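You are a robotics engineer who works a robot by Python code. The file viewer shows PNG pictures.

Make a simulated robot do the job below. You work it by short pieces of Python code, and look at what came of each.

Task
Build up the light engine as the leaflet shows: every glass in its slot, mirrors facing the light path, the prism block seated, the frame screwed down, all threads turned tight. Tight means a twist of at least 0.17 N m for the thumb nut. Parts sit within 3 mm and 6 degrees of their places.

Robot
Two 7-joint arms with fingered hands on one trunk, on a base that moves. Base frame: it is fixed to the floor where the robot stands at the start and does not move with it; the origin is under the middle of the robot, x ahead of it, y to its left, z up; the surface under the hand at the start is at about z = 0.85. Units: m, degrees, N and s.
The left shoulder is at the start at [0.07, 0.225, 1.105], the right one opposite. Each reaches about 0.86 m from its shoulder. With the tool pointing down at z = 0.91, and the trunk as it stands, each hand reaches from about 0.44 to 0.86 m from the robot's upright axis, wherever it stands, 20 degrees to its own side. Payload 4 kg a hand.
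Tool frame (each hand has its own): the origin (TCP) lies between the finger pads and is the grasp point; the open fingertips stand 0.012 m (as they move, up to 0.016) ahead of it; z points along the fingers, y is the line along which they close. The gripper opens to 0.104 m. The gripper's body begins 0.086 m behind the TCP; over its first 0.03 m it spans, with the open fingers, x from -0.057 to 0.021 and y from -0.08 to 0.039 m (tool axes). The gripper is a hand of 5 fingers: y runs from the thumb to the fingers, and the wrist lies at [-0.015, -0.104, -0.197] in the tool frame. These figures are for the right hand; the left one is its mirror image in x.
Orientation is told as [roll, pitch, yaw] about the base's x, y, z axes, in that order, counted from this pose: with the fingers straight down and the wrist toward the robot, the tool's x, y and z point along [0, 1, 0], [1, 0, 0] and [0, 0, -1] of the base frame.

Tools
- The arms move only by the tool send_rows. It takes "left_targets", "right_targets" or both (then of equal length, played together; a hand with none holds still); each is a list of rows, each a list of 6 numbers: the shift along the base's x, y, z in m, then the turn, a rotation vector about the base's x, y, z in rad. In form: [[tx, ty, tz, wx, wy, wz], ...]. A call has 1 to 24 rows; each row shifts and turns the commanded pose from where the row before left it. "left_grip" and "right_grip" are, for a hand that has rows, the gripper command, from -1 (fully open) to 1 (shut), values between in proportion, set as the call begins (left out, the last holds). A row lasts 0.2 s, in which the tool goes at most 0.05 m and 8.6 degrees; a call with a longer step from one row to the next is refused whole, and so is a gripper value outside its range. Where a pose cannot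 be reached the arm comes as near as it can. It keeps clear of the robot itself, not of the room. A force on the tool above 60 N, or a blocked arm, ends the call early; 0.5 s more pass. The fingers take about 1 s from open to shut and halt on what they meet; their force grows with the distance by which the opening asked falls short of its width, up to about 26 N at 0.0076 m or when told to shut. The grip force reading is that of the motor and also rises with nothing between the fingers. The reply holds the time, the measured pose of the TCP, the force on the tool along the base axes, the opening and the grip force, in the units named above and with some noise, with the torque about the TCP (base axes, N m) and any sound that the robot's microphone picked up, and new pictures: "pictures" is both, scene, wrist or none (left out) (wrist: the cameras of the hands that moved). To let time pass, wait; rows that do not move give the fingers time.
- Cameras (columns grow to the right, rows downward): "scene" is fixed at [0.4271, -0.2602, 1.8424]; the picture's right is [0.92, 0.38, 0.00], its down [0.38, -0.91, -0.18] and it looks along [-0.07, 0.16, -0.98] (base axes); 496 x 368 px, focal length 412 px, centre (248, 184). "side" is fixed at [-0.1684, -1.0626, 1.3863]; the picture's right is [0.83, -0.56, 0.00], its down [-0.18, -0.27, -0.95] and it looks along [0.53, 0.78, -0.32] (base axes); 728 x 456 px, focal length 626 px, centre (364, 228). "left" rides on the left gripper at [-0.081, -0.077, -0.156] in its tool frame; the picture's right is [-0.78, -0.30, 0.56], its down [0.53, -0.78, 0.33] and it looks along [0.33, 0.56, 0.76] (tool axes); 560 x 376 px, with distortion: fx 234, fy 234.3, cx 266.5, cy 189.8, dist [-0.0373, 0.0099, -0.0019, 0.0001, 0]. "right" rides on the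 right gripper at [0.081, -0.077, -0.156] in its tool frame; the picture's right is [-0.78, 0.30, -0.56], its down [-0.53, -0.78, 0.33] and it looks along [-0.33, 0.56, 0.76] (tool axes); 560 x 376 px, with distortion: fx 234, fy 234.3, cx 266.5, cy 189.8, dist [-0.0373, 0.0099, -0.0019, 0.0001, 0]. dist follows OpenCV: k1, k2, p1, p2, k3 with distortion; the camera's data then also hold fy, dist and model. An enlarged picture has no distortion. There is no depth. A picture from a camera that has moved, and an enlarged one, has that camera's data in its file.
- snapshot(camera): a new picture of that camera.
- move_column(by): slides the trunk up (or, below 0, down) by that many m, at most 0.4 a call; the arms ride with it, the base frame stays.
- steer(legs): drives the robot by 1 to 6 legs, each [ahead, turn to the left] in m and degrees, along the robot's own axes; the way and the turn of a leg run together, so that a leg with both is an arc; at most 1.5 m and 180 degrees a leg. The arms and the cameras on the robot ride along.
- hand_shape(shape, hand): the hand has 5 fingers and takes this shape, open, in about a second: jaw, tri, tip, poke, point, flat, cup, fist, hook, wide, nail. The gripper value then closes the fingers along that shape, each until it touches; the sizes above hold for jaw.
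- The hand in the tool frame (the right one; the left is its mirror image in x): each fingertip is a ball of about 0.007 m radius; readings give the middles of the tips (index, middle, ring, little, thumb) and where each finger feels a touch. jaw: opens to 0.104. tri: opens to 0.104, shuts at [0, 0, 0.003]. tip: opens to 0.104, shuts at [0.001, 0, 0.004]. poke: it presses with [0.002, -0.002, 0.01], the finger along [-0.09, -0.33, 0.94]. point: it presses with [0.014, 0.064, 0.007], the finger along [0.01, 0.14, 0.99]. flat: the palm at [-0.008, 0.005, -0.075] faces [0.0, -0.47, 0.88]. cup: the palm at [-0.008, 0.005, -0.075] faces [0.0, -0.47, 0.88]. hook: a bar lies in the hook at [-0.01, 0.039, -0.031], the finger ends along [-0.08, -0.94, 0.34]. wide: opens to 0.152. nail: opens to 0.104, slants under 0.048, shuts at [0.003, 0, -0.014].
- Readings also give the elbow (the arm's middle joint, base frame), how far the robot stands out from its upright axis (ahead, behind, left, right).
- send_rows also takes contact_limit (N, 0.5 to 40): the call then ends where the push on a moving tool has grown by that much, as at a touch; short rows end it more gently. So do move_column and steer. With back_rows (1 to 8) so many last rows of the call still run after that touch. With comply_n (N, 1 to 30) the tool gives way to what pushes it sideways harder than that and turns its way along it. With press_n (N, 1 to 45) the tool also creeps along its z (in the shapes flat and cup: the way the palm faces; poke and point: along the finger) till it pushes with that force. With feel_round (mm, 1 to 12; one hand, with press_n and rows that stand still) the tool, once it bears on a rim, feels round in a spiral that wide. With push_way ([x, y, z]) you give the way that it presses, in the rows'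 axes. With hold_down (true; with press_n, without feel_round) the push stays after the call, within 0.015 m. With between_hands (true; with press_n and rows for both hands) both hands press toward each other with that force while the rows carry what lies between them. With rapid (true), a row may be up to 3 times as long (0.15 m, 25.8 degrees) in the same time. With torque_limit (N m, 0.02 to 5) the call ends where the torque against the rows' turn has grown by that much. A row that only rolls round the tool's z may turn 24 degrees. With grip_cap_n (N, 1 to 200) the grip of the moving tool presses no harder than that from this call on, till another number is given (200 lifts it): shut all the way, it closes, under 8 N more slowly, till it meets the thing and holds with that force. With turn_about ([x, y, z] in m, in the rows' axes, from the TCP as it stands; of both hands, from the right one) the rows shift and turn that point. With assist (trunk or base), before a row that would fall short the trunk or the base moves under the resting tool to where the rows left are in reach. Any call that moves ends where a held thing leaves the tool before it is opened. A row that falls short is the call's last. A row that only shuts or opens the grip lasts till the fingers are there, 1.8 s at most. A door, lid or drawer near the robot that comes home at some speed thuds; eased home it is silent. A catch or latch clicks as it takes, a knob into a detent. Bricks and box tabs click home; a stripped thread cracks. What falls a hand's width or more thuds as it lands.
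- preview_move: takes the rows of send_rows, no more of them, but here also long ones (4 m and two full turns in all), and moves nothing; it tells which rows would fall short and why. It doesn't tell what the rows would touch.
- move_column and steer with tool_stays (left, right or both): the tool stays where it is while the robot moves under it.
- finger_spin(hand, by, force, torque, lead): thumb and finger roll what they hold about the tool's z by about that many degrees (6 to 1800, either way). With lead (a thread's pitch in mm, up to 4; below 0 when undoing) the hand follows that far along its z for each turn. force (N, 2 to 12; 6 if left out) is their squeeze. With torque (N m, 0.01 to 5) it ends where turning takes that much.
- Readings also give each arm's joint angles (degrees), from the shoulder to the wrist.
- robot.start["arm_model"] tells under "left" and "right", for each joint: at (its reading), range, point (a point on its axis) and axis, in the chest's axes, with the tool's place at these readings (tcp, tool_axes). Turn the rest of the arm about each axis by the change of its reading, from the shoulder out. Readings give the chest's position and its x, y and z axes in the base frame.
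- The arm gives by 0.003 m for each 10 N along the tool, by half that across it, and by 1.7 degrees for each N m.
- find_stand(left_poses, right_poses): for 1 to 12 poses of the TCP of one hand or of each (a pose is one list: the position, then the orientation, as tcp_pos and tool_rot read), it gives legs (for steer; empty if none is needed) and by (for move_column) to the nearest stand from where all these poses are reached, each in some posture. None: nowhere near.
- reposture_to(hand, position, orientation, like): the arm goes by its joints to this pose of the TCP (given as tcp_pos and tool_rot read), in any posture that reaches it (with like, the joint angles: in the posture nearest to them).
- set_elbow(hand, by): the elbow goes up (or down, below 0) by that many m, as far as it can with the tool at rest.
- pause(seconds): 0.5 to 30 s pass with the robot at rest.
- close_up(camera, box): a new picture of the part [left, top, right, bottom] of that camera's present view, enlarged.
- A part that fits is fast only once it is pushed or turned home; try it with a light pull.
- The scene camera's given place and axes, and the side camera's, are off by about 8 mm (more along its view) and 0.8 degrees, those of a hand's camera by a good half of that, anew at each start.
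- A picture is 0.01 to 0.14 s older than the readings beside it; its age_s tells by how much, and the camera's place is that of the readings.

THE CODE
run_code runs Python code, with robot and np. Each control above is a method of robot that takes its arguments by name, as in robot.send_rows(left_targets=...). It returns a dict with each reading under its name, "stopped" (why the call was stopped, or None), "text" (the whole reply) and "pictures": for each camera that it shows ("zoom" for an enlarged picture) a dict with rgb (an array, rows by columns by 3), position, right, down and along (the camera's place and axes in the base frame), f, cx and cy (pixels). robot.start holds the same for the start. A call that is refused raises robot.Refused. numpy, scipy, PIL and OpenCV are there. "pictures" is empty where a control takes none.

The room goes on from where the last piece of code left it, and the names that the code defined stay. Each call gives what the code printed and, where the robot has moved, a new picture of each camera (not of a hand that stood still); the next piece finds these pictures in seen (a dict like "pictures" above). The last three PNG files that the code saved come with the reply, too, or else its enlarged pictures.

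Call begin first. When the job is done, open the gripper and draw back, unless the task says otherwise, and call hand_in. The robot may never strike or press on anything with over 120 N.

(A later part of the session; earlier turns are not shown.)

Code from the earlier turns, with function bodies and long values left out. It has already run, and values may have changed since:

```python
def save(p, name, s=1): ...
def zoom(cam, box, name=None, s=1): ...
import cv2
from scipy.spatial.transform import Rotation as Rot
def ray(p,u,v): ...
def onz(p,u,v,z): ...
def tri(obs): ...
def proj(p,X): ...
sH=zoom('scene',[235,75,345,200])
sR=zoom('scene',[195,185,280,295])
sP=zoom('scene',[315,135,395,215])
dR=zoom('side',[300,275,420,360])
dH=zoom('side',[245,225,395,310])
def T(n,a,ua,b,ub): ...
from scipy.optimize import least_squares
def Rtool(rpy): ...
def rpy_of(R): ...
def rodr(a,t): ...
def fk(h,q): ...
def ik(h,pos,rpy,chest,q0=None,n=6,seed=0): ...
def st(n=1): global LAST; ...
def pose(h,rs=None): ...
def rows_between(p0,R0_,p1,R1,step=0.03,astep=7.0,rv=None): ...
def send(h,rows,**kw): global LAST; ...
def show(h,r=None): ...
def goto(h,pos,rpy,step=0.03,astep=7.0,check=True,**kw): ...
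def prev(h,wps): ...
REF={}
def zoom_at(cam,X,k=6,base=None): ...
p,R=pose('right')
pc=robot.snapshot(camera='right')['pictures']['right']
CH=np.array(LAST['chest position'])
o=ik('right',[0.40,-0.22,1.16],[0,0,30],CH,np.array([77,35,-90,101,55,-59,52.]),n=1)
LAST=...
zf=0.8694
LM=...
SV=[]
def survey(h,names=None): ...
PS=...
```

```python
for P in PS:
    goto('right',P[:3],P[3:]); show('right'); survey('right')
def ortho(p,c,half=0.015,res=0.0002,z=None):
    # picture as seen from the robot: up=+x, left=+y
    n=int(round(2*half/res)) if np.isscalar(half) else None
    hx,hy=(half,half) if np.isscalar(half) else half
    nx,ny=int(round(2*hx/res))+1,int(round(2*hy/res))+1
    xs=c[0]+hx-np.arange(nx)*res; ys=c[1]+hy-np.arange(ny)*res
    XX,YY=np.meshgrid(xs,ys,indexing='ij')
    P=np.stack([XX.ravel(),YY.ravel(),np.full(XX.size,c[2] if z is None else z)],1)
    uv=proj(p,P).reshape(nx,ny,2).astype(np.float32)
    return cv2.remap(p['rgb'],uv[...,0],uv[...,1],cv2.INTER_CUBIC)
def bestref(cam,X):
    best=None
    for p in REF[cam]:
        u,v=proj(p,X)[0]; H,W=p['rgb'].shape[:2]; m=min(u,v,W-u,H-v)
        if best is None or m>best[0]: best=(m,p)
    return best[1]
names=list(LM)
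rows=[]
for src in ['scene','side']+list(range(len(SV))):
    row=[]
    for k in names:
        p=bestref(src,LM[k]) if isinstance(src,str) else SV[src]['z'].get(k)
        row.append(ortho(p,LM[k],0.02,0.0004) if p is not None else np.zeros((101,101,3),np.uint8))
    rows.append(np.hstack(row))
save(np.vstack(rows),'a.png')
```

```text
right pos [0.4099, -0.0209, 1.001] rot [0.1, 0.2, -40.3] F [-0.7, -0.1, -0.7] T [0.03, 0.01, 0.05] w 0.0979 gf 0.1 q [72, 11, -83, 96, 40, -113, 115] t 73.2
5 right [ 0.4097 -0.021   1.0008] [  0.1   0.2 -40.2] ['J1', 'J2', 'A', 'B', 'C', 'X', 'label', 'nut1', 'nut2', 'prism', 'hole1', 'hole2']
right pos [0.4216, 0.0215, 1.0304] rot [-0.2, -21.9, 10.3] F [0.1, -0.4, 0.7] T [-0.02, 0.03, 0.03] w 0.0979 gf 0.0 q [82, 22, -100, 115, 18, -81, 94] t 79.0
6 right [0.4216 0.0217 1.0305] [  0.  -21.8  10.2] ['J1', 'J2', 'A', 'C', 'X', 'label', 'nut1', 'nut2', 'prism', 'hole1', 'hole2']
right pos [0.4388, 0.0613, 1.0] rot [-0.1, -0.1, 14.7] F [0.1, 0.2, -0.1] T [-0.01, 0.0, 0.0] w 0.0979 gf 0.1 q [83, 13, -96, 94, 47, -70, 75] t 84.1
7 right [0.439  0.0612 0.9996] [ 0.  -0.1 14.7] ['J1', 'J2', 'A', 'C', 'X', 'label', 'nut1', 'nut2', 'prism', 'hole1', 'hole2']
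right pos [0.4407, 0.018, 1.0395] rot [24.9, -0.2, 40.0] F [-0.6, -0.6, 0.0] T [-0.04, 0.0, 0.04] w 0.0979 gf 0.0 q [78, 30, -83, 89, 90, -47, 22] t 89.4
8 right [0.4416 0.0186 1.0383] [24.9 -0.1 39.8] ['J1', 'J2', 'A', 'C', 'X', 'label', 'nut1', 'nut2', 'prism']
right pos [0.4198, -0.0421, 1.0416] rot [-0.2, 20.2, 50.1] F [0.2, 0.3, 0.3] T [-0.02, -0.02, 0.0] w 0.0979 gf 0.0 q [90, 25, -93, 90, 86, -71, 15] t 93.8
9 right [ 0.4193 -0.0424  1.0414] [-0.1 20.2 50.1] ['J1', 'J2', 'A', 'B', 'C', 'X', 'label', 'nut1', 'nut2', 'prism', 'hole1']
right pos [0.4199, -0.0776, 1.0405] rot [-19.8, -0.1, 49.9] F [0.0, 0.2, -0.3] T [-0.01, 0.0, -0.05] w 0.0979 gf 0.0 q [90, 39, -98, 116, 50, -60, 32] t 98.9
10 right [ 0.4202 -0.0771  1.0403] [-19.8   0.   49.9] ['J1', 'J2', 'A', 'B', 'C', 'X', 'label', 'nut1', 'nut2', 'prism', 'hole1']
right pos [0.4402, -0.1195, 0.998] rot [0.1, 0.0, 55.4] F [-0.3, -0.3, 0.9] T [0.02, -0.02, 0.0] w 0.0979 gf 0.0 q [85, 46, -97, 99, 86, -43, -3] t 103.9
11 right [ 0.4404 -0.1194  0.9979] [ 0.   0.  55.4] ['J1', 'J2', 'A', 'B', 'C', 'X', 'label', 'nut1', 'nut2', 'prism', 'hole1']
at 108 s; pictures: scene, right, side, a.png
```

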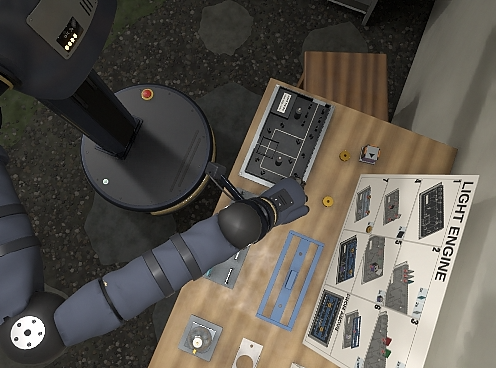

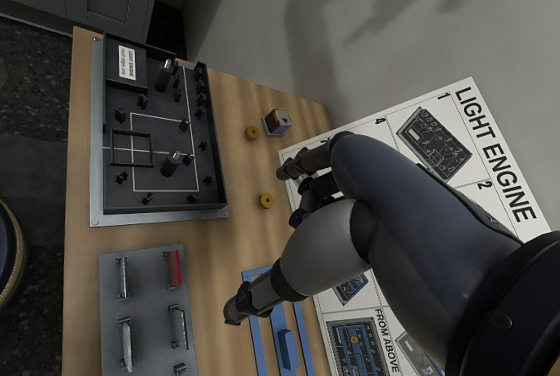

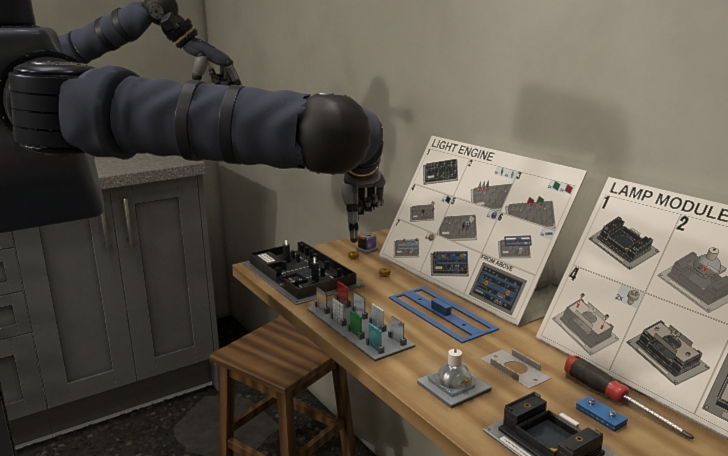

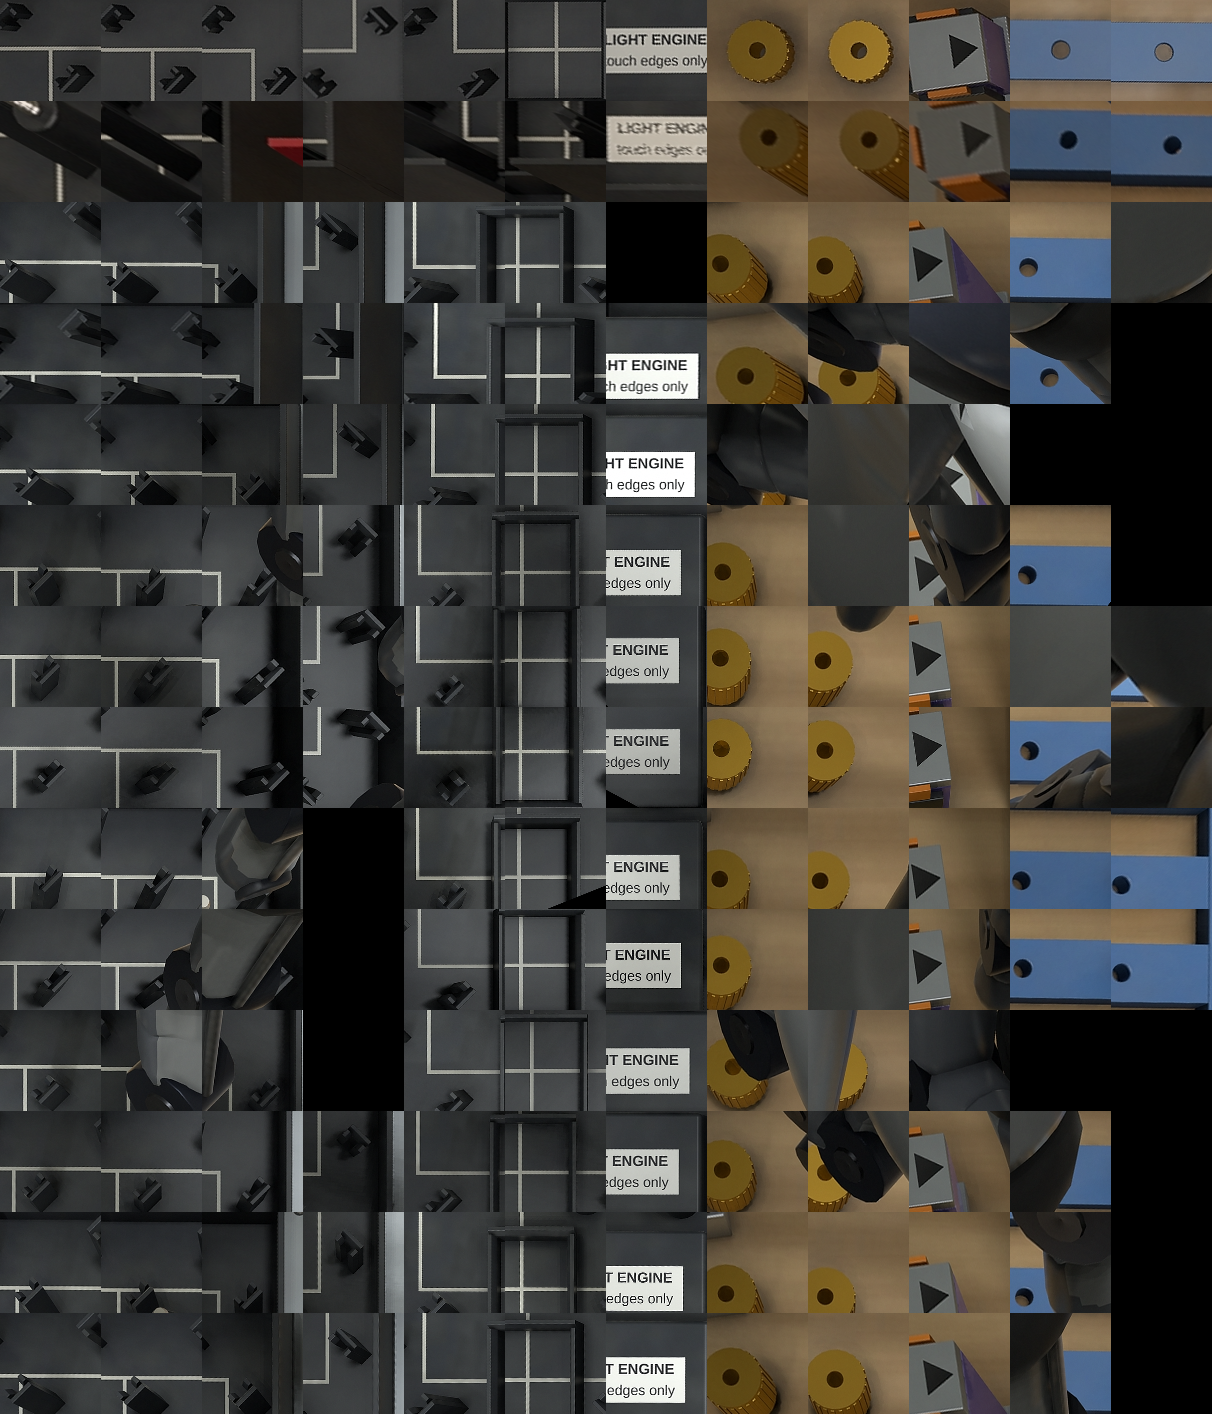

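```python
CAL={c:np.zeros(6) for c in ['scene','side','right','left']}
def cor(p,cam,cal=None):
    c=CAL[cam] if cal is None else cal
    Rc=np.stack([p['right'],p['down'],p['along']],1); U,_,Vt=np.linalg.svd(Rc); Rc=U@Vt
    q=dict(p); q['position']=np.array(p['position'])+Rc@c[:3]
    Rn=Rc@Rot.from_rotvec(c[3:6]).as_matrix(); q['right'],q['down'],q['along']=Rn.T
    return q
def gray(a): return cv2.GaussianBlur(a.astype(np.float32).mean(2),(0,0),1.0)
# landmark definition: pixel in scene reference
SREF={k:(bestref('scene',LM[k]),proj(bestref('scene',LM[k]),LM[k])[0]) for k in LM}
TH={k:0.006 for k in LM}; TH.update(label=0.012,prism=0.009,nut1=0.006,nut2=0.006)
def subpix(m):
    j,i=np.unravel_index(np.argmax(m),m.shape); dj=di=0
    if 0<j<m.shape[0]-1 and 0<i<m.shape[1]-1:
        dj=0.5*(m[j-1,i]-m[j+1,i])/(m[j-1,i]-2*m[j,i]+m[j+1,i]); di=0.5*(m[j,i-1]-m[j,i+1])/(m[j,i-1]-2*m[j,i]+m[j,i+1])
    return j+dj,i+di,m[j,i]
def match(p,cam,k,X,search,res=0.0002,off=(0,0,0)):
    sp,uv=SREF[k]; sc=cor(sp,'scene'); c0=onz(sc,uv[0],uv[1],X[2])
    Tm=gray(ortho(sc,c0,TH[k],res)); pc=cor(p,cam); c=X+np.array(off)
    I=gray(ortho(pc,c,TH[k]+search,res))
    m=cv2.matchTemplate(I,Tm,cv2.TM_CCOEFF_NORMED); j,i,s=subpix(m)
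    Y=np.array([c[0]+search-j*res,c[1]+search-i*res,c[2]])
    return proj(pc,Y)[0],s,Y
use=['J1','J2','A','B','C','X','label','nut1','nut2','prism']
def collect(search,off=(0,0,0),thr=0.8):
    O=[]
    for k in use:
        O.append(('scene',-1,k,SREF[k][0],SREF[k][1],1))
        for i,e in enumerate(SV):
            if k in e['z']:
                uv,s,Y=match(e['z'][k],e['h'],k,LM[k],search,off=off)
                if s>thr: O.append((e['h'],i,k,e['z'][k],uv,s))
    return O
def BA(O,cams=('scene','right'),verbose=True):
    ks=sorted({o[2] for o in O}); x0=np.r_[np.concatenate([CAL[c] for c in cams]),np.concatenate([LM[k] for k in ks])]; nc=6*len(cams)
    def f(x,full=False):
        res=[]
        for cam,i,k,p,uv,s in O:
            c=x[6*cams.index(cam):][:6] if cam in cams else CAL[cam]; X=x[nc+3*ks.index(k):][:3]; pc=cor(p,cam,c)
            res.append((proj(pc,X)[0]-uv)/p['f']*np.linalg.norm(X-pc['position'])*1000)
        res=np.array(res)
        if full: return res
        pri=np.concatenate([x[6*j:6*j+6]/(np.array([.008]*3+[.014]*3)*(1 if c in('scene','side') else .55))*0.3 for j,c in enumerate(cams)])
        return np.r_[res.ravel(),pri]
    r=least_squares(f,x0,loss='soft_l1',f_scale=0.5,x_scale=0.001)
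    for j,c in enumerate(cams): CAL[c]=r.x[6*j:6*j+6]
    for j,k in enumerate(ks): LM[k]=r.x[nc+3*j:][:3]
    res=f(r.x,True)
    if verbose:
        for c in cams: print(c,CAL[c][:3]*1000,np.degrees(CAL[c][3:]))
        for k in ks: print(k,LM[k])
        for i in sorted({o[1] for o in O}):
            print(i,[(o[2],np.round(e,1).tolist()) for o,e in zip(O,res) if o[1]==i])
    return res
O=collect(0.011,off=(-0.004,0.011,0),thr=0.8); print(len(O))
res=BA(O,verbose=False)
O=collect(0.003,thr=0.85); print(len(O)); res=BA(O)
```

```text
107
103
scene [-0.9291 -3.2008  6.3483] [0.1469 0.138  0.1756]
right [-3.7812  5.8173 10.298 ] [-0.0786  0.6417 -0.1942]
A [ 0.4452 -0.0401  0.8584]
B [ 0.3692 -0.0399  0.8582]
C [0.3695 0.0641 0.8585]
J1 [0.4442 0.0637 0.859 ]
J2 [0.4451 0.0121 0.8584]
X [0.3689 0.0123 0.8582]
label [0.3653 0.1292 0.8727]
nut1 [0.5508 0.0626 0.8655]
nut2 [ 0.5516 -0.0581  0.8654]
prism [0.6053 0.0796 0.8915]
-1 [('J1', [-0.0, -0.1]), ('J2', [0.2, 0.2]), ('A', [0.0, 0.0]), ('B', [-0.2, -0.0]), ('C', [0.1, -0.0]), ('X', [0.0, -0.1]), ('label', [0.0, 0.1]), ('nut1', [-0.0, -0.0]), ('nut2', [-0.1, -0.1]), ('prism', [0.0, -0.1])]
0 [('A', [0.4, 0.8]), ('B', [0.4, 0.9]), ('C', [0.1, 0.2]), ('X', [0.3, 0.6]), ('nut1', [0.3, 0.3]), ('nut2', [0.3, 0.5]), ('prism', [0.4, 0.3])]
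1 [('B', [0.8, 0.0]), ('C', [0.6, 0.5]), ('X', [0.8, 0.3]), ('label', [0.6, 0.9]), ('nut1', [0.2, -0.0])]
2 [('A', [0.2, -0.4]), ('B', [0.3, -0.4]), ('C', [0.2, -0.1]), ('X', [0.2, -0.3]), ('label', [0.1, 0.1])]
3 [('J1', [0.8, 0.6]), ('J2', [1.1, 0.7]), ('A', [1.1, 0.6]), ('B', [1.2, 0.7]), ('C', [1.3, 0.6]), ('X', [1.2, 0.6]), ('label', [1.6, 0.8]), ('nut1', [0.8, 0.9])]
4 [('J1', [-0.6, 0.1]), ('J2', [-0.4, -0.0]), ('A', [-0.6, 0.1]), ('B', [-0.6, 0.4]), ('C', [-0.9, 0.1]), ('X', [-0.8, 0.2]), ('label', [-1.3, -0.2]), ('nut1', [-0.4, -0.1]), ('nut2', [-0.4, 0.2]), ('prism', [-0.2, -0.1])]
5 [('J1', [0.0, -0.3]), ('J2', [-0.2, -0.7]), ('A', [-0.3, -0.3]), ('B', [-0.3, -0.3]), ('C', [0.0, -0.4]), ('X', [-0.1, -0.4]), ('label', [0.1, -0.3]), ('nut1', [0.1, -0.9]), ('nut2', [-0.0, -0.4]), ('prism', [0.4, -1.4])]
6 [('J1', [0.3, 0.2]), ('J2', [0.5, -0.1]), ('A', [0.3, 0.1]), ('C', [0.6, 0.3]), ('X', [0.6, 0.3]), ('label', [0.4, 0.4]), ('nut1', [0.2, -0.2]), ('nut2', [0.2, -0.0]), ('prism', [0.2, -0.2])]
7 [('J1', [-1.3, 0.3]), ('J2', [-1.1, 0.5]), ('C', [-1.9, 0.8]), ('X', [-1.8, 1.0]), ('label', [-2.3, 0.5]), ('nut1', [-0.9, 0.2]), ('prism', [-0.7, 0.1])]
8 [('J1', [0.7, -0.2]), ('C', [1.1, -0.3]), ('X', [1.2, -0.4]), ('label', [1.1, -0.0])]
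9 [('J1', [-0.9, -0.4]), ('J2', [-0.7, -0.5]), ('A', [-1.0, -0.7]), ('B', [-0.9, -0.7]), ('C', [-0.7, -0.8]), ('X', [-0.7, -0.7]), ('label', [-0.4, -0.6]), ('nut1', [-1.2, -0.2]), ('prism', [-1.5, 0.1])]
10 [('J1', [0.2, -0.1]), ('J2', [0.4, 0.2]), ('A', [0.4, 0.2]), ('B', [0.2, 0.3]), ('C', [0.1, -0.1]), ('X', [0.2, 0.0]), ('label', [0.1, -0.4]), ('nut1', [0.2, -0.0]), ('nut2', [0.4, 0.1]), ('prism', [0.3, -0.1])]
11 [('J2', [-1.1, -0.2]), ('A', [-1.0, -0.5]), ('B', [-1.0, -0.4]), ('C', [-1.0, -0.4]), ('X', [-1.0, -0.5]), ('label', [-1.1, -0.3]), ('nut1', [-1.5, -0.5]), ('nut2', [-1.3, -0.7]), ('prism', [-1.7, -0.4])]
at 108 s; pictures: none, as the robot has not moved
```

```python
def corv(p,cam,dv=None,tcp=None,cal=None):
    q=cor(p,cam,cal)
    if dv is not None:
        Rv=Rot.from_rotvec(dv[3:]).as_matrix()
        q['position']=tcp+Rv@(q['position']-tcp)+dv[:3]
        for k in ('right','down','along'): q[k]=Rv@q[k]
    return q
def BA2(O,cams=('scene','side','right'),verbose=True,fixed=()):
    ks=sorted({o[2] for o in O}-set(fixed)); vs=sorted({o[1] for o in O if o[1]>=0})
    nc=6*len(cams); nl=nc+3*len(ks)
    x0=np.r_[np.concatenate([CAL[c] for c in cams]),np.concatenate([LM[k] for k in ks]) if ks else [],np.concatenate([SV[v].get('dv',np.zeros(6)) for v in vs])]
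    # precompute camera-frame data
    D=[]
    for cam,i,k,p,uv,s in O:
        Rc=np.stack([p['right'],p['down'],p['along']],1); U,_,Vt=np.linalg.svd(Rc)
        D.append((U@Vt,np.array(p['position']),(np.array(uv)-[p['cx'],p['cy']])/p['f'],SV[i]['p'] if i>=0 else np.zeros(3)))
    Rc=np.array([d[0] for d in D]); Pc=np.array([d[1] for d in D]); XY=np.array([d[2] for d in D]); TC=np.array([d[3] for d in D])
    def f(x,full=False):
        C=np.array([x[6*cams.index(o[0]):][:6] if o[0] in cams else CAL[o[0]] for o in O])
        X=np.array([x[nc+3*ks.index(o[2]):][:3] if o[2] in ks else LM[o[2]] for o in O])
        V=np.array([x[nl+6*vs.index(o[1]):][:6] if o[1]>=0 else np.zeros(6) for o in O])
        Rv=Rot.from_rotvec(V[:,3:]).as_matrix()
        pos=Pc+np.einsum('nij,nj->ni',Rc,C[:,:3]); pos=TC+np.einsum('nij,nj->ni',Rv,pos-TC)+V[:,:3]
        Rn=Rv@Rc@Rot.from_rotvec(C[:,3:]).as_matrix()
        c=np.einsum('nji,nj->ni',Rn,X-pos)
        res=(c[:,:2]/c[:,2:]-XY)*c[:,2:]*1000
        if full: return res
        w=np.array([0.12 if o[1]>=0 else 0.2 for o in O])[:,None]
        rr=res/w; rr=rr/np.sqrt(np.sqrt(1+(rr/2)**2))
        pri=np.concatenate([x[6*j:6*j+6]/(np.array([.006,.006,.012]+[.012]*3)*(1 if c in('scene','side') else .55)) for j,c in enumerate(cams)])
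        pv=(x[nl:].reshape(-1,6)/np.array([.0008]*3+[np.radians(.25)]*3)).ravel()
        return np.r_[rr.ravel(),pri,pv]
    r=least_squares(f,x0,x_scale=0.001,max_nfev=40)
    for j,c in enumerate(cams): CAL[c]=r.x[6*j:6*j+6]
    for j,k in enumerate(ks): LM[k]=r.x[nc+3*j:][:3]
    for j,v in enumerate(vs): SV[v]['dv']=r.x[nl+6*j:][:6]
    res=f(r.x,True)
    if verbose:
        for c in cams: print(c,CAL[c][:3]*1000,np.degrees(CAL[c][3:]))
        for k in ks: print(k,LM[k])
        for v in vs: print('view',v,np.round(SV[v]['dv'][:3]*1000,1),np.round(np.degrees(SV[v]['dv'][3:]),2),'rms',np.round(np.sqrt(np.mean([e**2 for o,e in zip(O,res) if o[1]==v])),2))
        print([(o[0],o[2],np.round(e,1).tolist()) for o,e in zip(O,res) if o[1]<0 or np.abs(e).max()>0.35])
    return res
MAN=[]
def man(k,cam,p,u,v,s): MAN.append((cam,-1,k,p,np.array([(u+.5)/s-.5,(v+.5)/s-.5]),1))
for k,a,b in [('stud1',(718,261),(358,170)),('stud2',(568,634),(608,323)),('sNR',(267,755),(453,708)),('sFR',(706,931),(1016,551)),('sNL',(549,80),(3,367))]:
    man(k,'scene',sH,*a,2.6); man(k,'side',dH,*b,1.8); LM[k]=tri([(cor(sH,'scene'),a[0]/2.6,a[1]/2.6),(dH,b[0]/1.8,b[1]/1.8)])[0]
for k,a,b in [('redL',(843,114),(443,65)),('tealR',(381,787),(856,541)),('hole1',(1193,599),(1232,233))]:
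    man(k,'scene',sR,*a,2.6); man(k,'side',dR,*b,1.8); LM[k]=tri([(cor(sR,'scene'),a[0]/2.6,a[1]/2.6),(dR,b[0]/1.8,b[1]/1.8)])[0]
man('nut1','side',dH,948,282,1.8); man('nut2','side',dH,1219,429,1.8); man('C','side',dH,322,459,1.8)
res=BA2(O+MAN,verbose=False)
OS=[]
for k in ['C','label','nut1','nut2','prism']:
    p=bestref('side',LM[k]); uv,s,Y=match(p,'side',k,LM[k],0.004); print(k,s,(Y-LM[k])*1000)
    if s>0.75: OS.append(('side',-1,k,p,uv,s))
res=BA2(O+MAN+OS)
```

```text
C 0.8819229 [-0.2113  0.9801  0.    ]
label 0.9283414 [-0.0852  1.4991  0.    ]
nut1 0.9638809 [-0.1324 -0.023   0.    ]
nut2 0.9516424 [-0.3034 -0.3303  0.    ]
prism 0.9678687 [-0.0913  0.1515  0.    ]
scene [-1.5038 -6.5065  5.6965] [-0.0442  0.1715  0.2745]
side [-1.1007 -0.5303  0.3353] [-0.328  -0.3814  0.3938]
right [-0.8269  4.9173 10.5976] [-0.2203  0.2308 -0.1667]
A [ 0.4453 -0.0404  0.8597]
B [ 0.3695 -0.0401  0.8597]
C [0.3697 0.0636 0.8598]
J1 [0.4445 0.0633 0.8598]
J2 [0.445  0.0118 0.8597]
X [0.3691 0.0118 0.8597]
hole1 [ 0.5357 -0.1981  0.8555]
label [0.3655 0.1287 0.874 ]
nut1 [0.5511 0.0623 0.8657]
nut2 [ 0.5518 -0.0585  0.8656]
prism [0.6058 0.0793 0.8914]
redL [ 0.3998 -0.1169  0.8976]
sFR [ 0.4816 -0.0735  0.8567]
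sNL [0.3321 0.1728 0.8564]
sNR [ 0.3321 -0.0732  0.857 ]
stud1 [0.4071 0.113  0.9123]
stud2 [ 0.4071 -0.0146  0.9124]
tealR [ 0.3545 -0.3232  0.8972]
view 0 [-0.  -0.9 -0.1] [ 0.05 -0.04  0.02] rms 0.03
view 1 [0.3 0.4 0.3] [ 0.06 -0.04 -0.05] rms 0.02
view 2 [-0.1  0.   0.1] [ 0.    0.02 -0.02] rms 0.02
view 3 [ 0.4 -0.7  0.1] [-0.2  -0.01 -0.07] rms 0.05
view 4 [-0.4  0.7  0.1] [-0.09  0.04 -0.05] rms 0.03
view 5 [ 0.6 -0.1 -0.2] [ 0.03 -0.02  0.01] rms 0.03
view 6 [ 0.4 -0.2  0.1] [-0.03 -0.02  0.02] rms 0.04
view 7 [-1.1  0.6  0.6] [ 0.06  0.09 -0.06] rms 0.05
view 8 [ 0.4 -0.1 -0.1] [-0.02 -0.12 -0.04] rms 0.03
view 9 [-0.3  0.2 -0.6] [ 0.03  0.11 -0.  ] rms 0.04
view 10 [ 0.3 -0.6  0.5] [-0.01 -0.02  0.12] rms 0.05
view 11 [-0.6  0.6 -1. ] [0.04 0.   0.05] rms 0.04
[('scene', 'J1', [-0.0, -0.1]), ('scene', 'J2', [0.0, -0.0]), ('scene', 'A', [0.0, -0.0]), ('scene', 'B', [-0.1, -0.1]), ('scene', 'C', [-0.1, -0.1]), ('scene', 'X', [-0.0, -0.1]), ('scene', 'label', [-0.2, -0.1]), ('scene', 'nut1', [-0.1, -0.1]), ('scene', 'nut2', [-0.0, -0.1]), ('scene', 'prism', [-0.0, -0.0]), ('scene', 'stud1', [0.1, 0.1]), ('side', 'stud1', [-0.2, -0.0]), ('scene', 'stud2', [0.0, 0.0]), ('side', 'stud2', [-0.0, -0.0]), ('scene', 'sNR', [0.1, 0.1]), ('side', 'sNR', [-0.1, -0.0]), ('scene', 'sFR', [0.1, 0.2]), ('side', 'sFR', [-0.3, -0.0]), ('scene', 'sNL', [0.2, 0.2]), ('side', 'sNL', [-0.8, -0.1]), ('scene', 'redL', [0.1, 0.1]), ('side', 'redL', [-0.2, -0.0]), ('scene', 'tealR', [-0.1, -0.2]), ('side', 'tealR', [0.2, 0.0]), ('scene', 'hole1', [0.1, 0.1]), ('side', 'hole1', [-0.2, 0.0]), ('side', 'nut1', [0.1, 0.1]), ('side', 'nut2', [0.1, 0.0]), ('side', 'C', [0.5, -0.1]), ('side', 'C', [0.2, 0.1]), ('side', 'label', [0.2, 0.1]), ('side', 'nut1', [-0.0, -0.0]), ('side', 'nut2', [0.0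, -0.1]), ('side', 'prism', [0.1, -0.0])]
at 108 s; pictures: none, as the robot has not moved
```

```python
def svp(i,k): 
    e=SV[i]; return corv(e['z'][k] if k!='full' else e['full'],e['h'],e['dv'],e['p'])
def gamma(a,g=0.55): return (255*(a/255.)**g).astype(np.uint8)
def grid(img,c,half,res,step=0.01,col=(255,255,0)):
    img=img.copy(); hx,hy=(half,half) if np.isscalar(half) else half
    for x in np.arange(np.ceil((c[0]-hx)/step)*step,c[0]+hx,step):
        j=int(round((c[0]+hx-x)/res)); cv2.line(img,(0,j),(8,j),col,1); cv2.putText(img,'%d'%round(x*1000),(10,j+4),0,0.4,col,1)
    for y in np.arange(np.ceil((c[1]-hy)/step)*step,c[1]+hy,step):
        i=int(round((c[1]+hy-y)/res)); cv2.line(img,(i,0),(i,8),col,1); cv2.putText(img,'%d'%round(y*1000),(i-12,20),0,0.4,col,1)
    return img
# height of the slot holders: compare views
c=np.array([0.457,0.0255,0.876])
for z in np.arange(0.872,0.884,0.001):
    ims=[gray(gamma(ortho(svp(i,'J2'),[c[0],c[1],z],0.007,0.0001))) for i in (3,4,5,9,10)]
    ims=[cv2.Laplacian(cv2.GaussianBlur(a,(0,0),1.5),cv2.CV_32F) for a in ims]
    cc=np.corrcoef([a.ravel() for a in ims]); print(round(z,4),round((cc.sum()-5)/20,3))
rows=[np.hstack([gamma(ortho(svp(i,'J2'),[0.445,0.0118,z],0.024,0.00012)) for i in (4,5,10)]) for z in (0.877,0.879)]
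save(np.vstack(rows),'a.png')
```

```text
0.872 -0.027
0.873 -0.019
0.874 -0.003
0.875 -0.009
0.876 -0.022
0.877 0.038
0.878 0.078
0.879 0.311
0.88 0.294
0.881 -0.004
0.882 -0.043
0.883 -0.065
0.884 -0.026
at 108 s; pictures: a.png
```

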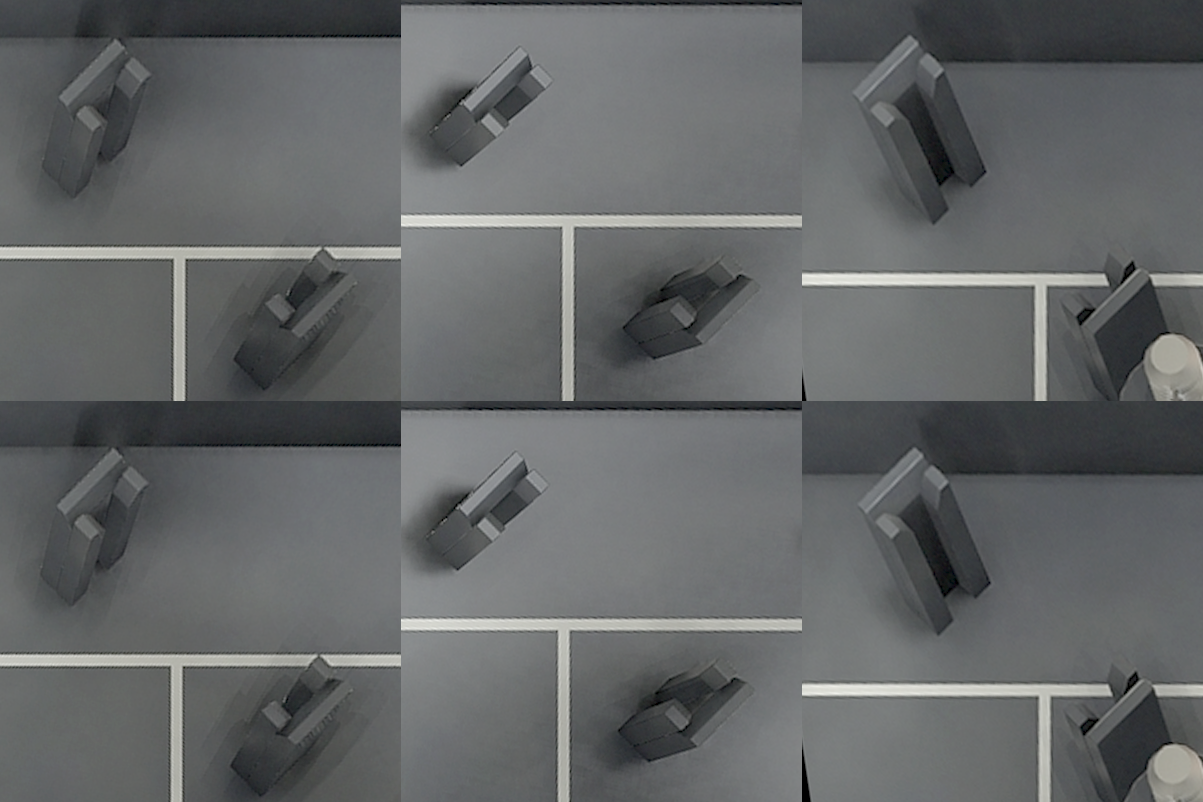

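```python
def comp(c,half,res,views=None,med=True):
    acc=[]
    for i in (views or range(len(SV))):
        e=SV[i]
        if 'dv' not in e: continue
        best=None
        for k in e['z']:
            p=svp(i,k); u,v=proj(p,c)[0]; m=min(u,v,560-u,376-v)
            if best is None or m>best[0]: best=(m,p)
        if best and best[0]>40: acc.append(ortho(best[1],c,half,res))
    return acc
# line centres on the floor
for k in ['J1','J2','A','B','C','X']:
    c=LM[k].copy(); c[2]=0.8597; out=[]
    for a in comp(c,0.005,0.0001,views=[3,4,5,9,10]):
        g=gray(a); 
        def pk(pr):
            pr=np.clip(pr-np.median(pr)-0.4*(pr.max()-np.median(pr)),0,None); return (pr*np.arange(len(pr))).sum()/pr.sum()
        out.append([c[0]+0.005-pk(g.mean(1))*1e-4,c[1]+0.005-pk(g.mean(0))*1e-4])
    print(k,np.median(out,0))
SL={'s1':(0.4455,0.1378,0),'s2':(0.4455,0.1178,0),'s3':(0.4455,0.0978,0),'red':(0.4452,0.0638,45),'green':(0.4452,0.0118,45),'mA':(0.4452,-0.0402,45),'mB':(0.3693,-0.0402,-45),'mC':(0.3693,0.0638,45)}
ims=[]
for k,s in SL.items():
    c=np.array([s[0],s[1],0.8795]); a=comp(c,0.024,0.00014,views=[4,5,6,7,9,3])
    im=gamma(np.median(a,0).astype(np.uint8),0.5).copy(); n=im.shape[0]//2
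    d=np.array([-np.sin(np.radians(s[2])),-np.cos(np.radians(s[2]))]); e=np.array([d[1],-d[0]])
    pts=np.array([n+(sx*0.017*d+sy*0.0015*e)/0.00014 for sx,sy in [(1,1),(1,-1),(-1,-1),(-1,1)]])
    cv2.polylines(im,[np.round(pts*16).astype(np.int32)],True,(255,255,0),1,cv2.LINE_AA,4); cv2.putText(im,k,(5,15),0,0.6,(255,255,0),1); ims.append(im)
save(np.vstack([np.hstack(ims[:4]),np.hstack(ims[4:])]),'a.png')
```

```text
J1 [0.4454 0.0633]
J2 [0.4453 0.0113]
A [ 0.4452 -0.0406]
B [ 0.3694 -0.0405]
C [0.3695 0.0633]
X [0.3694 0.0114]
numpy/_core/fromnumeric.py:3860: RuntimeWarning: Mean of empty slice.
  return _methods._mean(a, axis=axis, dtype=dtype,
numpy/_core/_methods.py:144: RuntimeWarning: invalid value encountered in scalar divide
  ret = ret.dtype.type(ret / rcount)
code18:25: RuntimeWarning: invalid value encountered in cast
  im=gamma(np.median(a,0).astype(np.uint8),0.5).copy(); n=im.shape[0]//2
Traceback (most recent call last):
  File "code18", line 25, in <module>
    im=gamma(np.median(a,0).astype(np.uint8),0.5).copy(); n=im.shape[0]//2
                                                            ~~~~~~~~^^^
IndexError: tuple index out of range
at 108 s; pictures: none, as the robot has not moved
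```

```python
TM={}
def mktemplate(k,p,half,res=0.0002):
    TM[k]=(gray(ortho(p,LM[k],half,res)),half)
for k in use:
    # template from a sharp, unobstructed wrist view
    for i in ([4,5,9] if k not in('label',) else [11,9]):
        if any(o[1]==i and o[2]==k for o in O):
            mktemplate(k,svp(i,k),TH[k]); break
print(list(TM))
def match2(pc,k,search=0.004,res=0.0002):
    Tm,half=TM[k]; c=LM[k]
    I=gray(ortho(pc,c,half+search,res))
    m=cv2.matchTemplate(I,Tm,cv2.TM_CCOEFF_NORMED); j,i,s=subpix(m)
    Y=np.array([c[0]+search-j*res,c[1]+search-i*res,c[2]])
    return proj(pc,Y)[0],s
HANDPOLY=np.array([[560,376],[560,235],[520,230],[420,160],[335,125],[270,165],[285,225],[270,268],[220,300],[222,328],[275,315],[320,298],[372,280],[400,330],[440,376]],np.float32)
def hidden(h,u,v):
    if h=='left': u=533-u
    return cv2.pointPolygonTest(HANDPOLY,(float(u),float(v)),True)>-8
def fitdv(h,p,obs):
    def f(dv):
        out=[]
        for k,z,uv in obs:
            pc=corv(z,h,dv,p); out.append((proj(pc,LM[k])[0]-uv)/z['f']*np.linalg.norm(LM[k]-pc['position'])*1000/0.1)
        rr=np.concatenate(out); rr=rr/np.sqrt(np.sqrt(1+(rr/2)**2))
        return np.r_[rr,dv/np.array([.0007]*3+[np.radians(.1)]*3)]
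    r=least_squares(f,np.zeros(6),x_scale=0.001); return r.x,np.abs(r.fun[:-6]).max()*0.1
ACTIVE=set(TM)
def look(h,nmax=6,extra=(),verbose=True,wait=True):
    if wait: st()
    p,R=pose(h); full=robot.snapshot(camera=h)['pictures'][h]; fc=cor(full,h)
    e={'h':h,'p':p,'R':R,'full':full,'z':{},'q':LAST[h+'_joint angles']}
    cand=[]
    for k in ACTIVE:
        c=LM[k]-fc['position']
        if c@fc['along']<0.05: continue
        u,v=proj(fc,LM[k])[0]
        if 25<u<535 and 25<v<351 and not hidden(h,u,v): cand.append((np.linalg.norm(c),k))
    obs=[]
    for d,k in sorted(cand):
        z=None
        for zz in e['z'].values():
            u,v=proj(cor(zz,h),LM[k])[0]; m=(TM[k][1]+0.004)*1.2*zz['f']/d
            if m<u<560-m and m<v<376-m: z=zz
        if z is None: z=zoom_at(h,LM[k],float(np.clip(d/0.065,3,6)),fc)
        e['z'][k]=z
        uv,s=match2(cor(z,h),k)
        if s>0.85: obs.append((k,z,uv))
        if len(obs)>=nmax: break
    e['obs']=obs
    e['dv'],err=fitdv(h,p,obs) if obs else (np.zeros(6),0)
    e['pt']=p+e['dv'][:3]; e['Rt']=Rot.from_rotvec(e['dv'][3:]).as_matrix()@R
    for n,(X,k) in enumerate(extra): e['z']['x%d'%n]=zoom_at(h,X,k,corv(full,h,e['dv'],p))
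    SV.append(e)
    if verbose: print('look',len(SV)-1,h,'true',e['pt'],np.round(rpy_of(e['Rt']),2),'dv',np.round(e['dv'][:3]*1000,1),[o[0] for o in obs],'err',round(err,2))
    return e
goto('right',[0.43,0.0,0.99],[0,0,30]); goto('right',[0.445,0.10,0.975],[0,0,5],grip=0.1); show('right'); print(LAST['right_fingertips'])
e=look('right',extra=[((0.4455,0.118,0.875),4),((0.4455,0.10,0.975),3)])
save(e['z']['x0'],'a.png',2); save(e['z']['x1'],'b.png',2)
save(zoom_at('side',e['pt']+[0,0,0.02],5,cor(robot.start['pictures']['side'],'side')),'c.png',1.5)
```

```text
['J1', 'J2', 'A', 'B', 'C', 'X', 'label', 'nut1', 'nut2', 'prism']
right pos [0.4442, 0.0977, 0.9737] rot [-0.5, 0.1, 5.1] F [-0.8, 0.5, 0.0] T [0.0, 0.01, 0.04] w 0.0441 gf 0.0 q [80, 3, -96, 84, 44, -76, 84] t 112.7
[[0.0003, 0.0281, 0.0039], [-0.0088, -0.0035, -0.0474], [-0.025, -0.0066, -0.0558], [-0.0359, -0.0079, -0.0618], [-0.0005, -0.0308, 0.003]]
look 12 right true [0.4443 0.0987 0.9755] [-0.38 -0.02  5.26] dv [-1.2  0.5  1.3] ['label', 'C', 'J1'] err 0.18
at 116 s; pictures: scene, right, side, a.png, b.png, c.png
```

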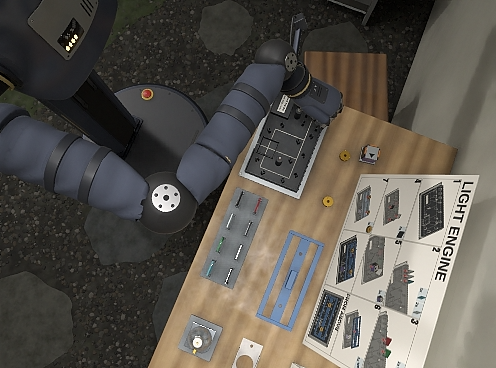

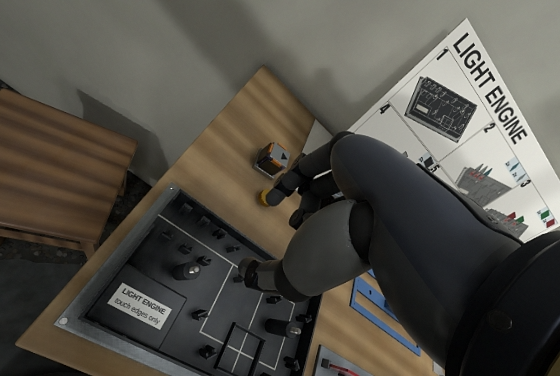

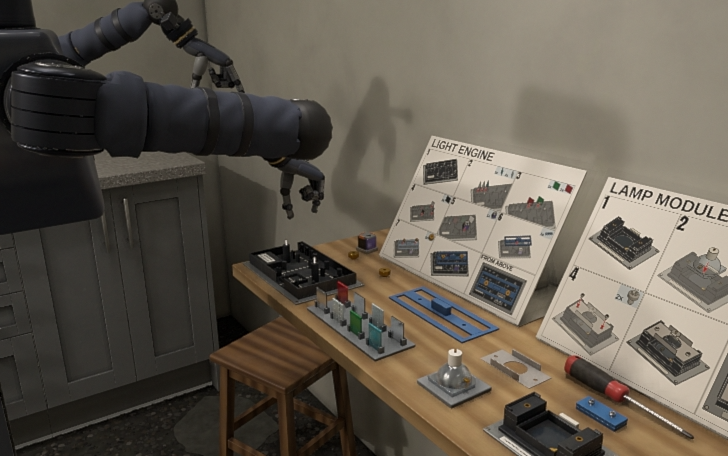

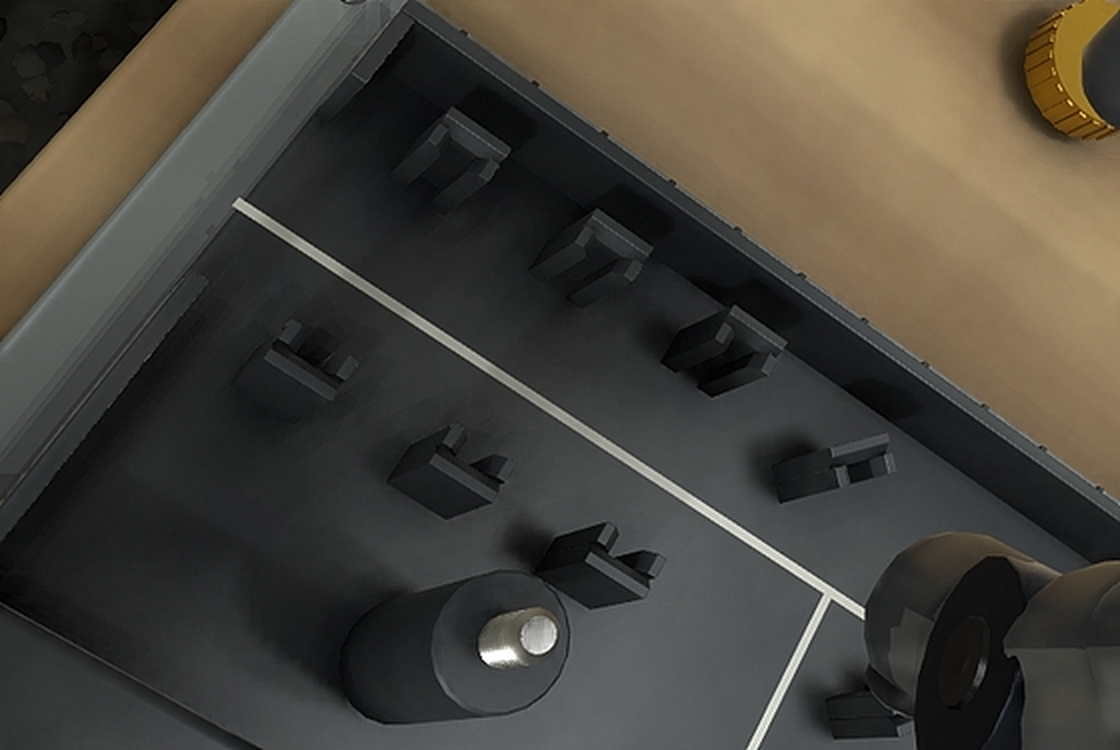

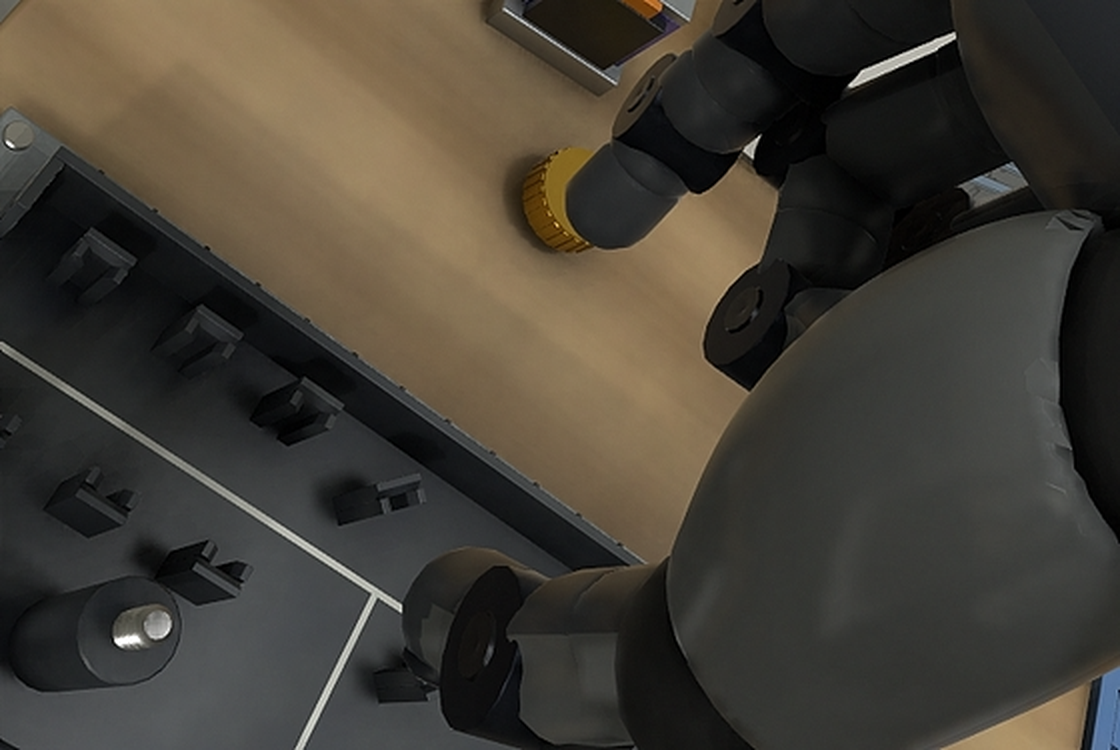

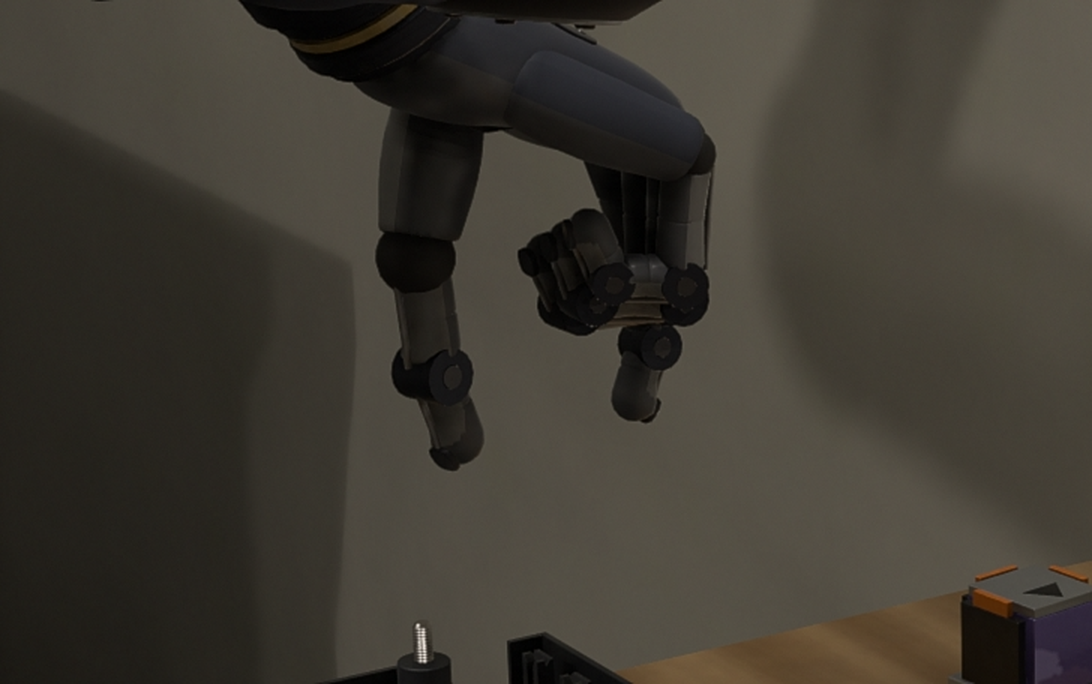

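```python
SL={'s1':(0.4454,0.1393,0),'s2':(0.4454,0.1173,0),'s3':(0.4454,0.0953,0),'red':(0.4454,0.0633,45),'green':(0.4453,0.0113,45),'mA':(0.4452,-0.0406,45),'mB':(0.3694,-0.0405,-45),'mC':(0.3695,0.0633,45)}
ims=[]
def drawslot(im,c,s,half,res,w=0.017,t=0.0015,col=(255,255,0)):
    hx,hy=(half,half) if np.isscalar(half) else half
    d=np.array([np.cos(np.radians(s[2])),np.sin(np.radians(s[2]))]); e=np.array([-d[1],d[0]])
    P=np.array([np.array(s[:2])+sx*w*d+sy*t*e for sx,sy in [(1,1),(1,-1),(-1,-1),(-1,1)]])
    pts=np.stack([(c[1]+hy-P[:,1])/res,(c[0]+hx-P[:,0])/res],1)
    cv2.polylines(im,[np.round(pts*16).astype(np.int32)],True,col,1,cv2.LINE_AA,4)
for k,s in SL.items():
    c=np.array([s[0],s[1],0.8795])
    a=[ortho(svp(12,'x0'),c,0.024,0.00014)] if k[0]=='s' else comp(c,0.024,0.00014,views=[4,5,6,7,9,3])
    im=gamma(np.median(a,0).astype(np.uint8),0.5).copy()
    drawslot(im,c,s,0.024,0.00014); cv2.putText(im,k,(5,15),0,0.6,(255,255,0),1); ims.append(im)
save(np.vstack([np.hstack(ims[:4]),np.hstack(ims[4:])]),'a.png')
c=np.array([0.4071,0.113,0.9])
ims=[]
for z in (0.899,0.901):
    c[2]=z
    ims.append(np.hstack([grid(gamma(a,0.5),c,0.016,0.0001) for a in [ortho(svp(12,'x0'),c,0.016,0.0001),ortho(svp(11,'label'),c,0.016,0.0001),ortho(cor(REF['scene'][0],'scene'),c,0.016,0.0001),ortho(cor(REF['side'][0],'side'),c,0.016,0.0001)]]))
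save(np.vstack(ims),'b.png')
```

```text
at 116 s; pictures: a.png, b.png
```

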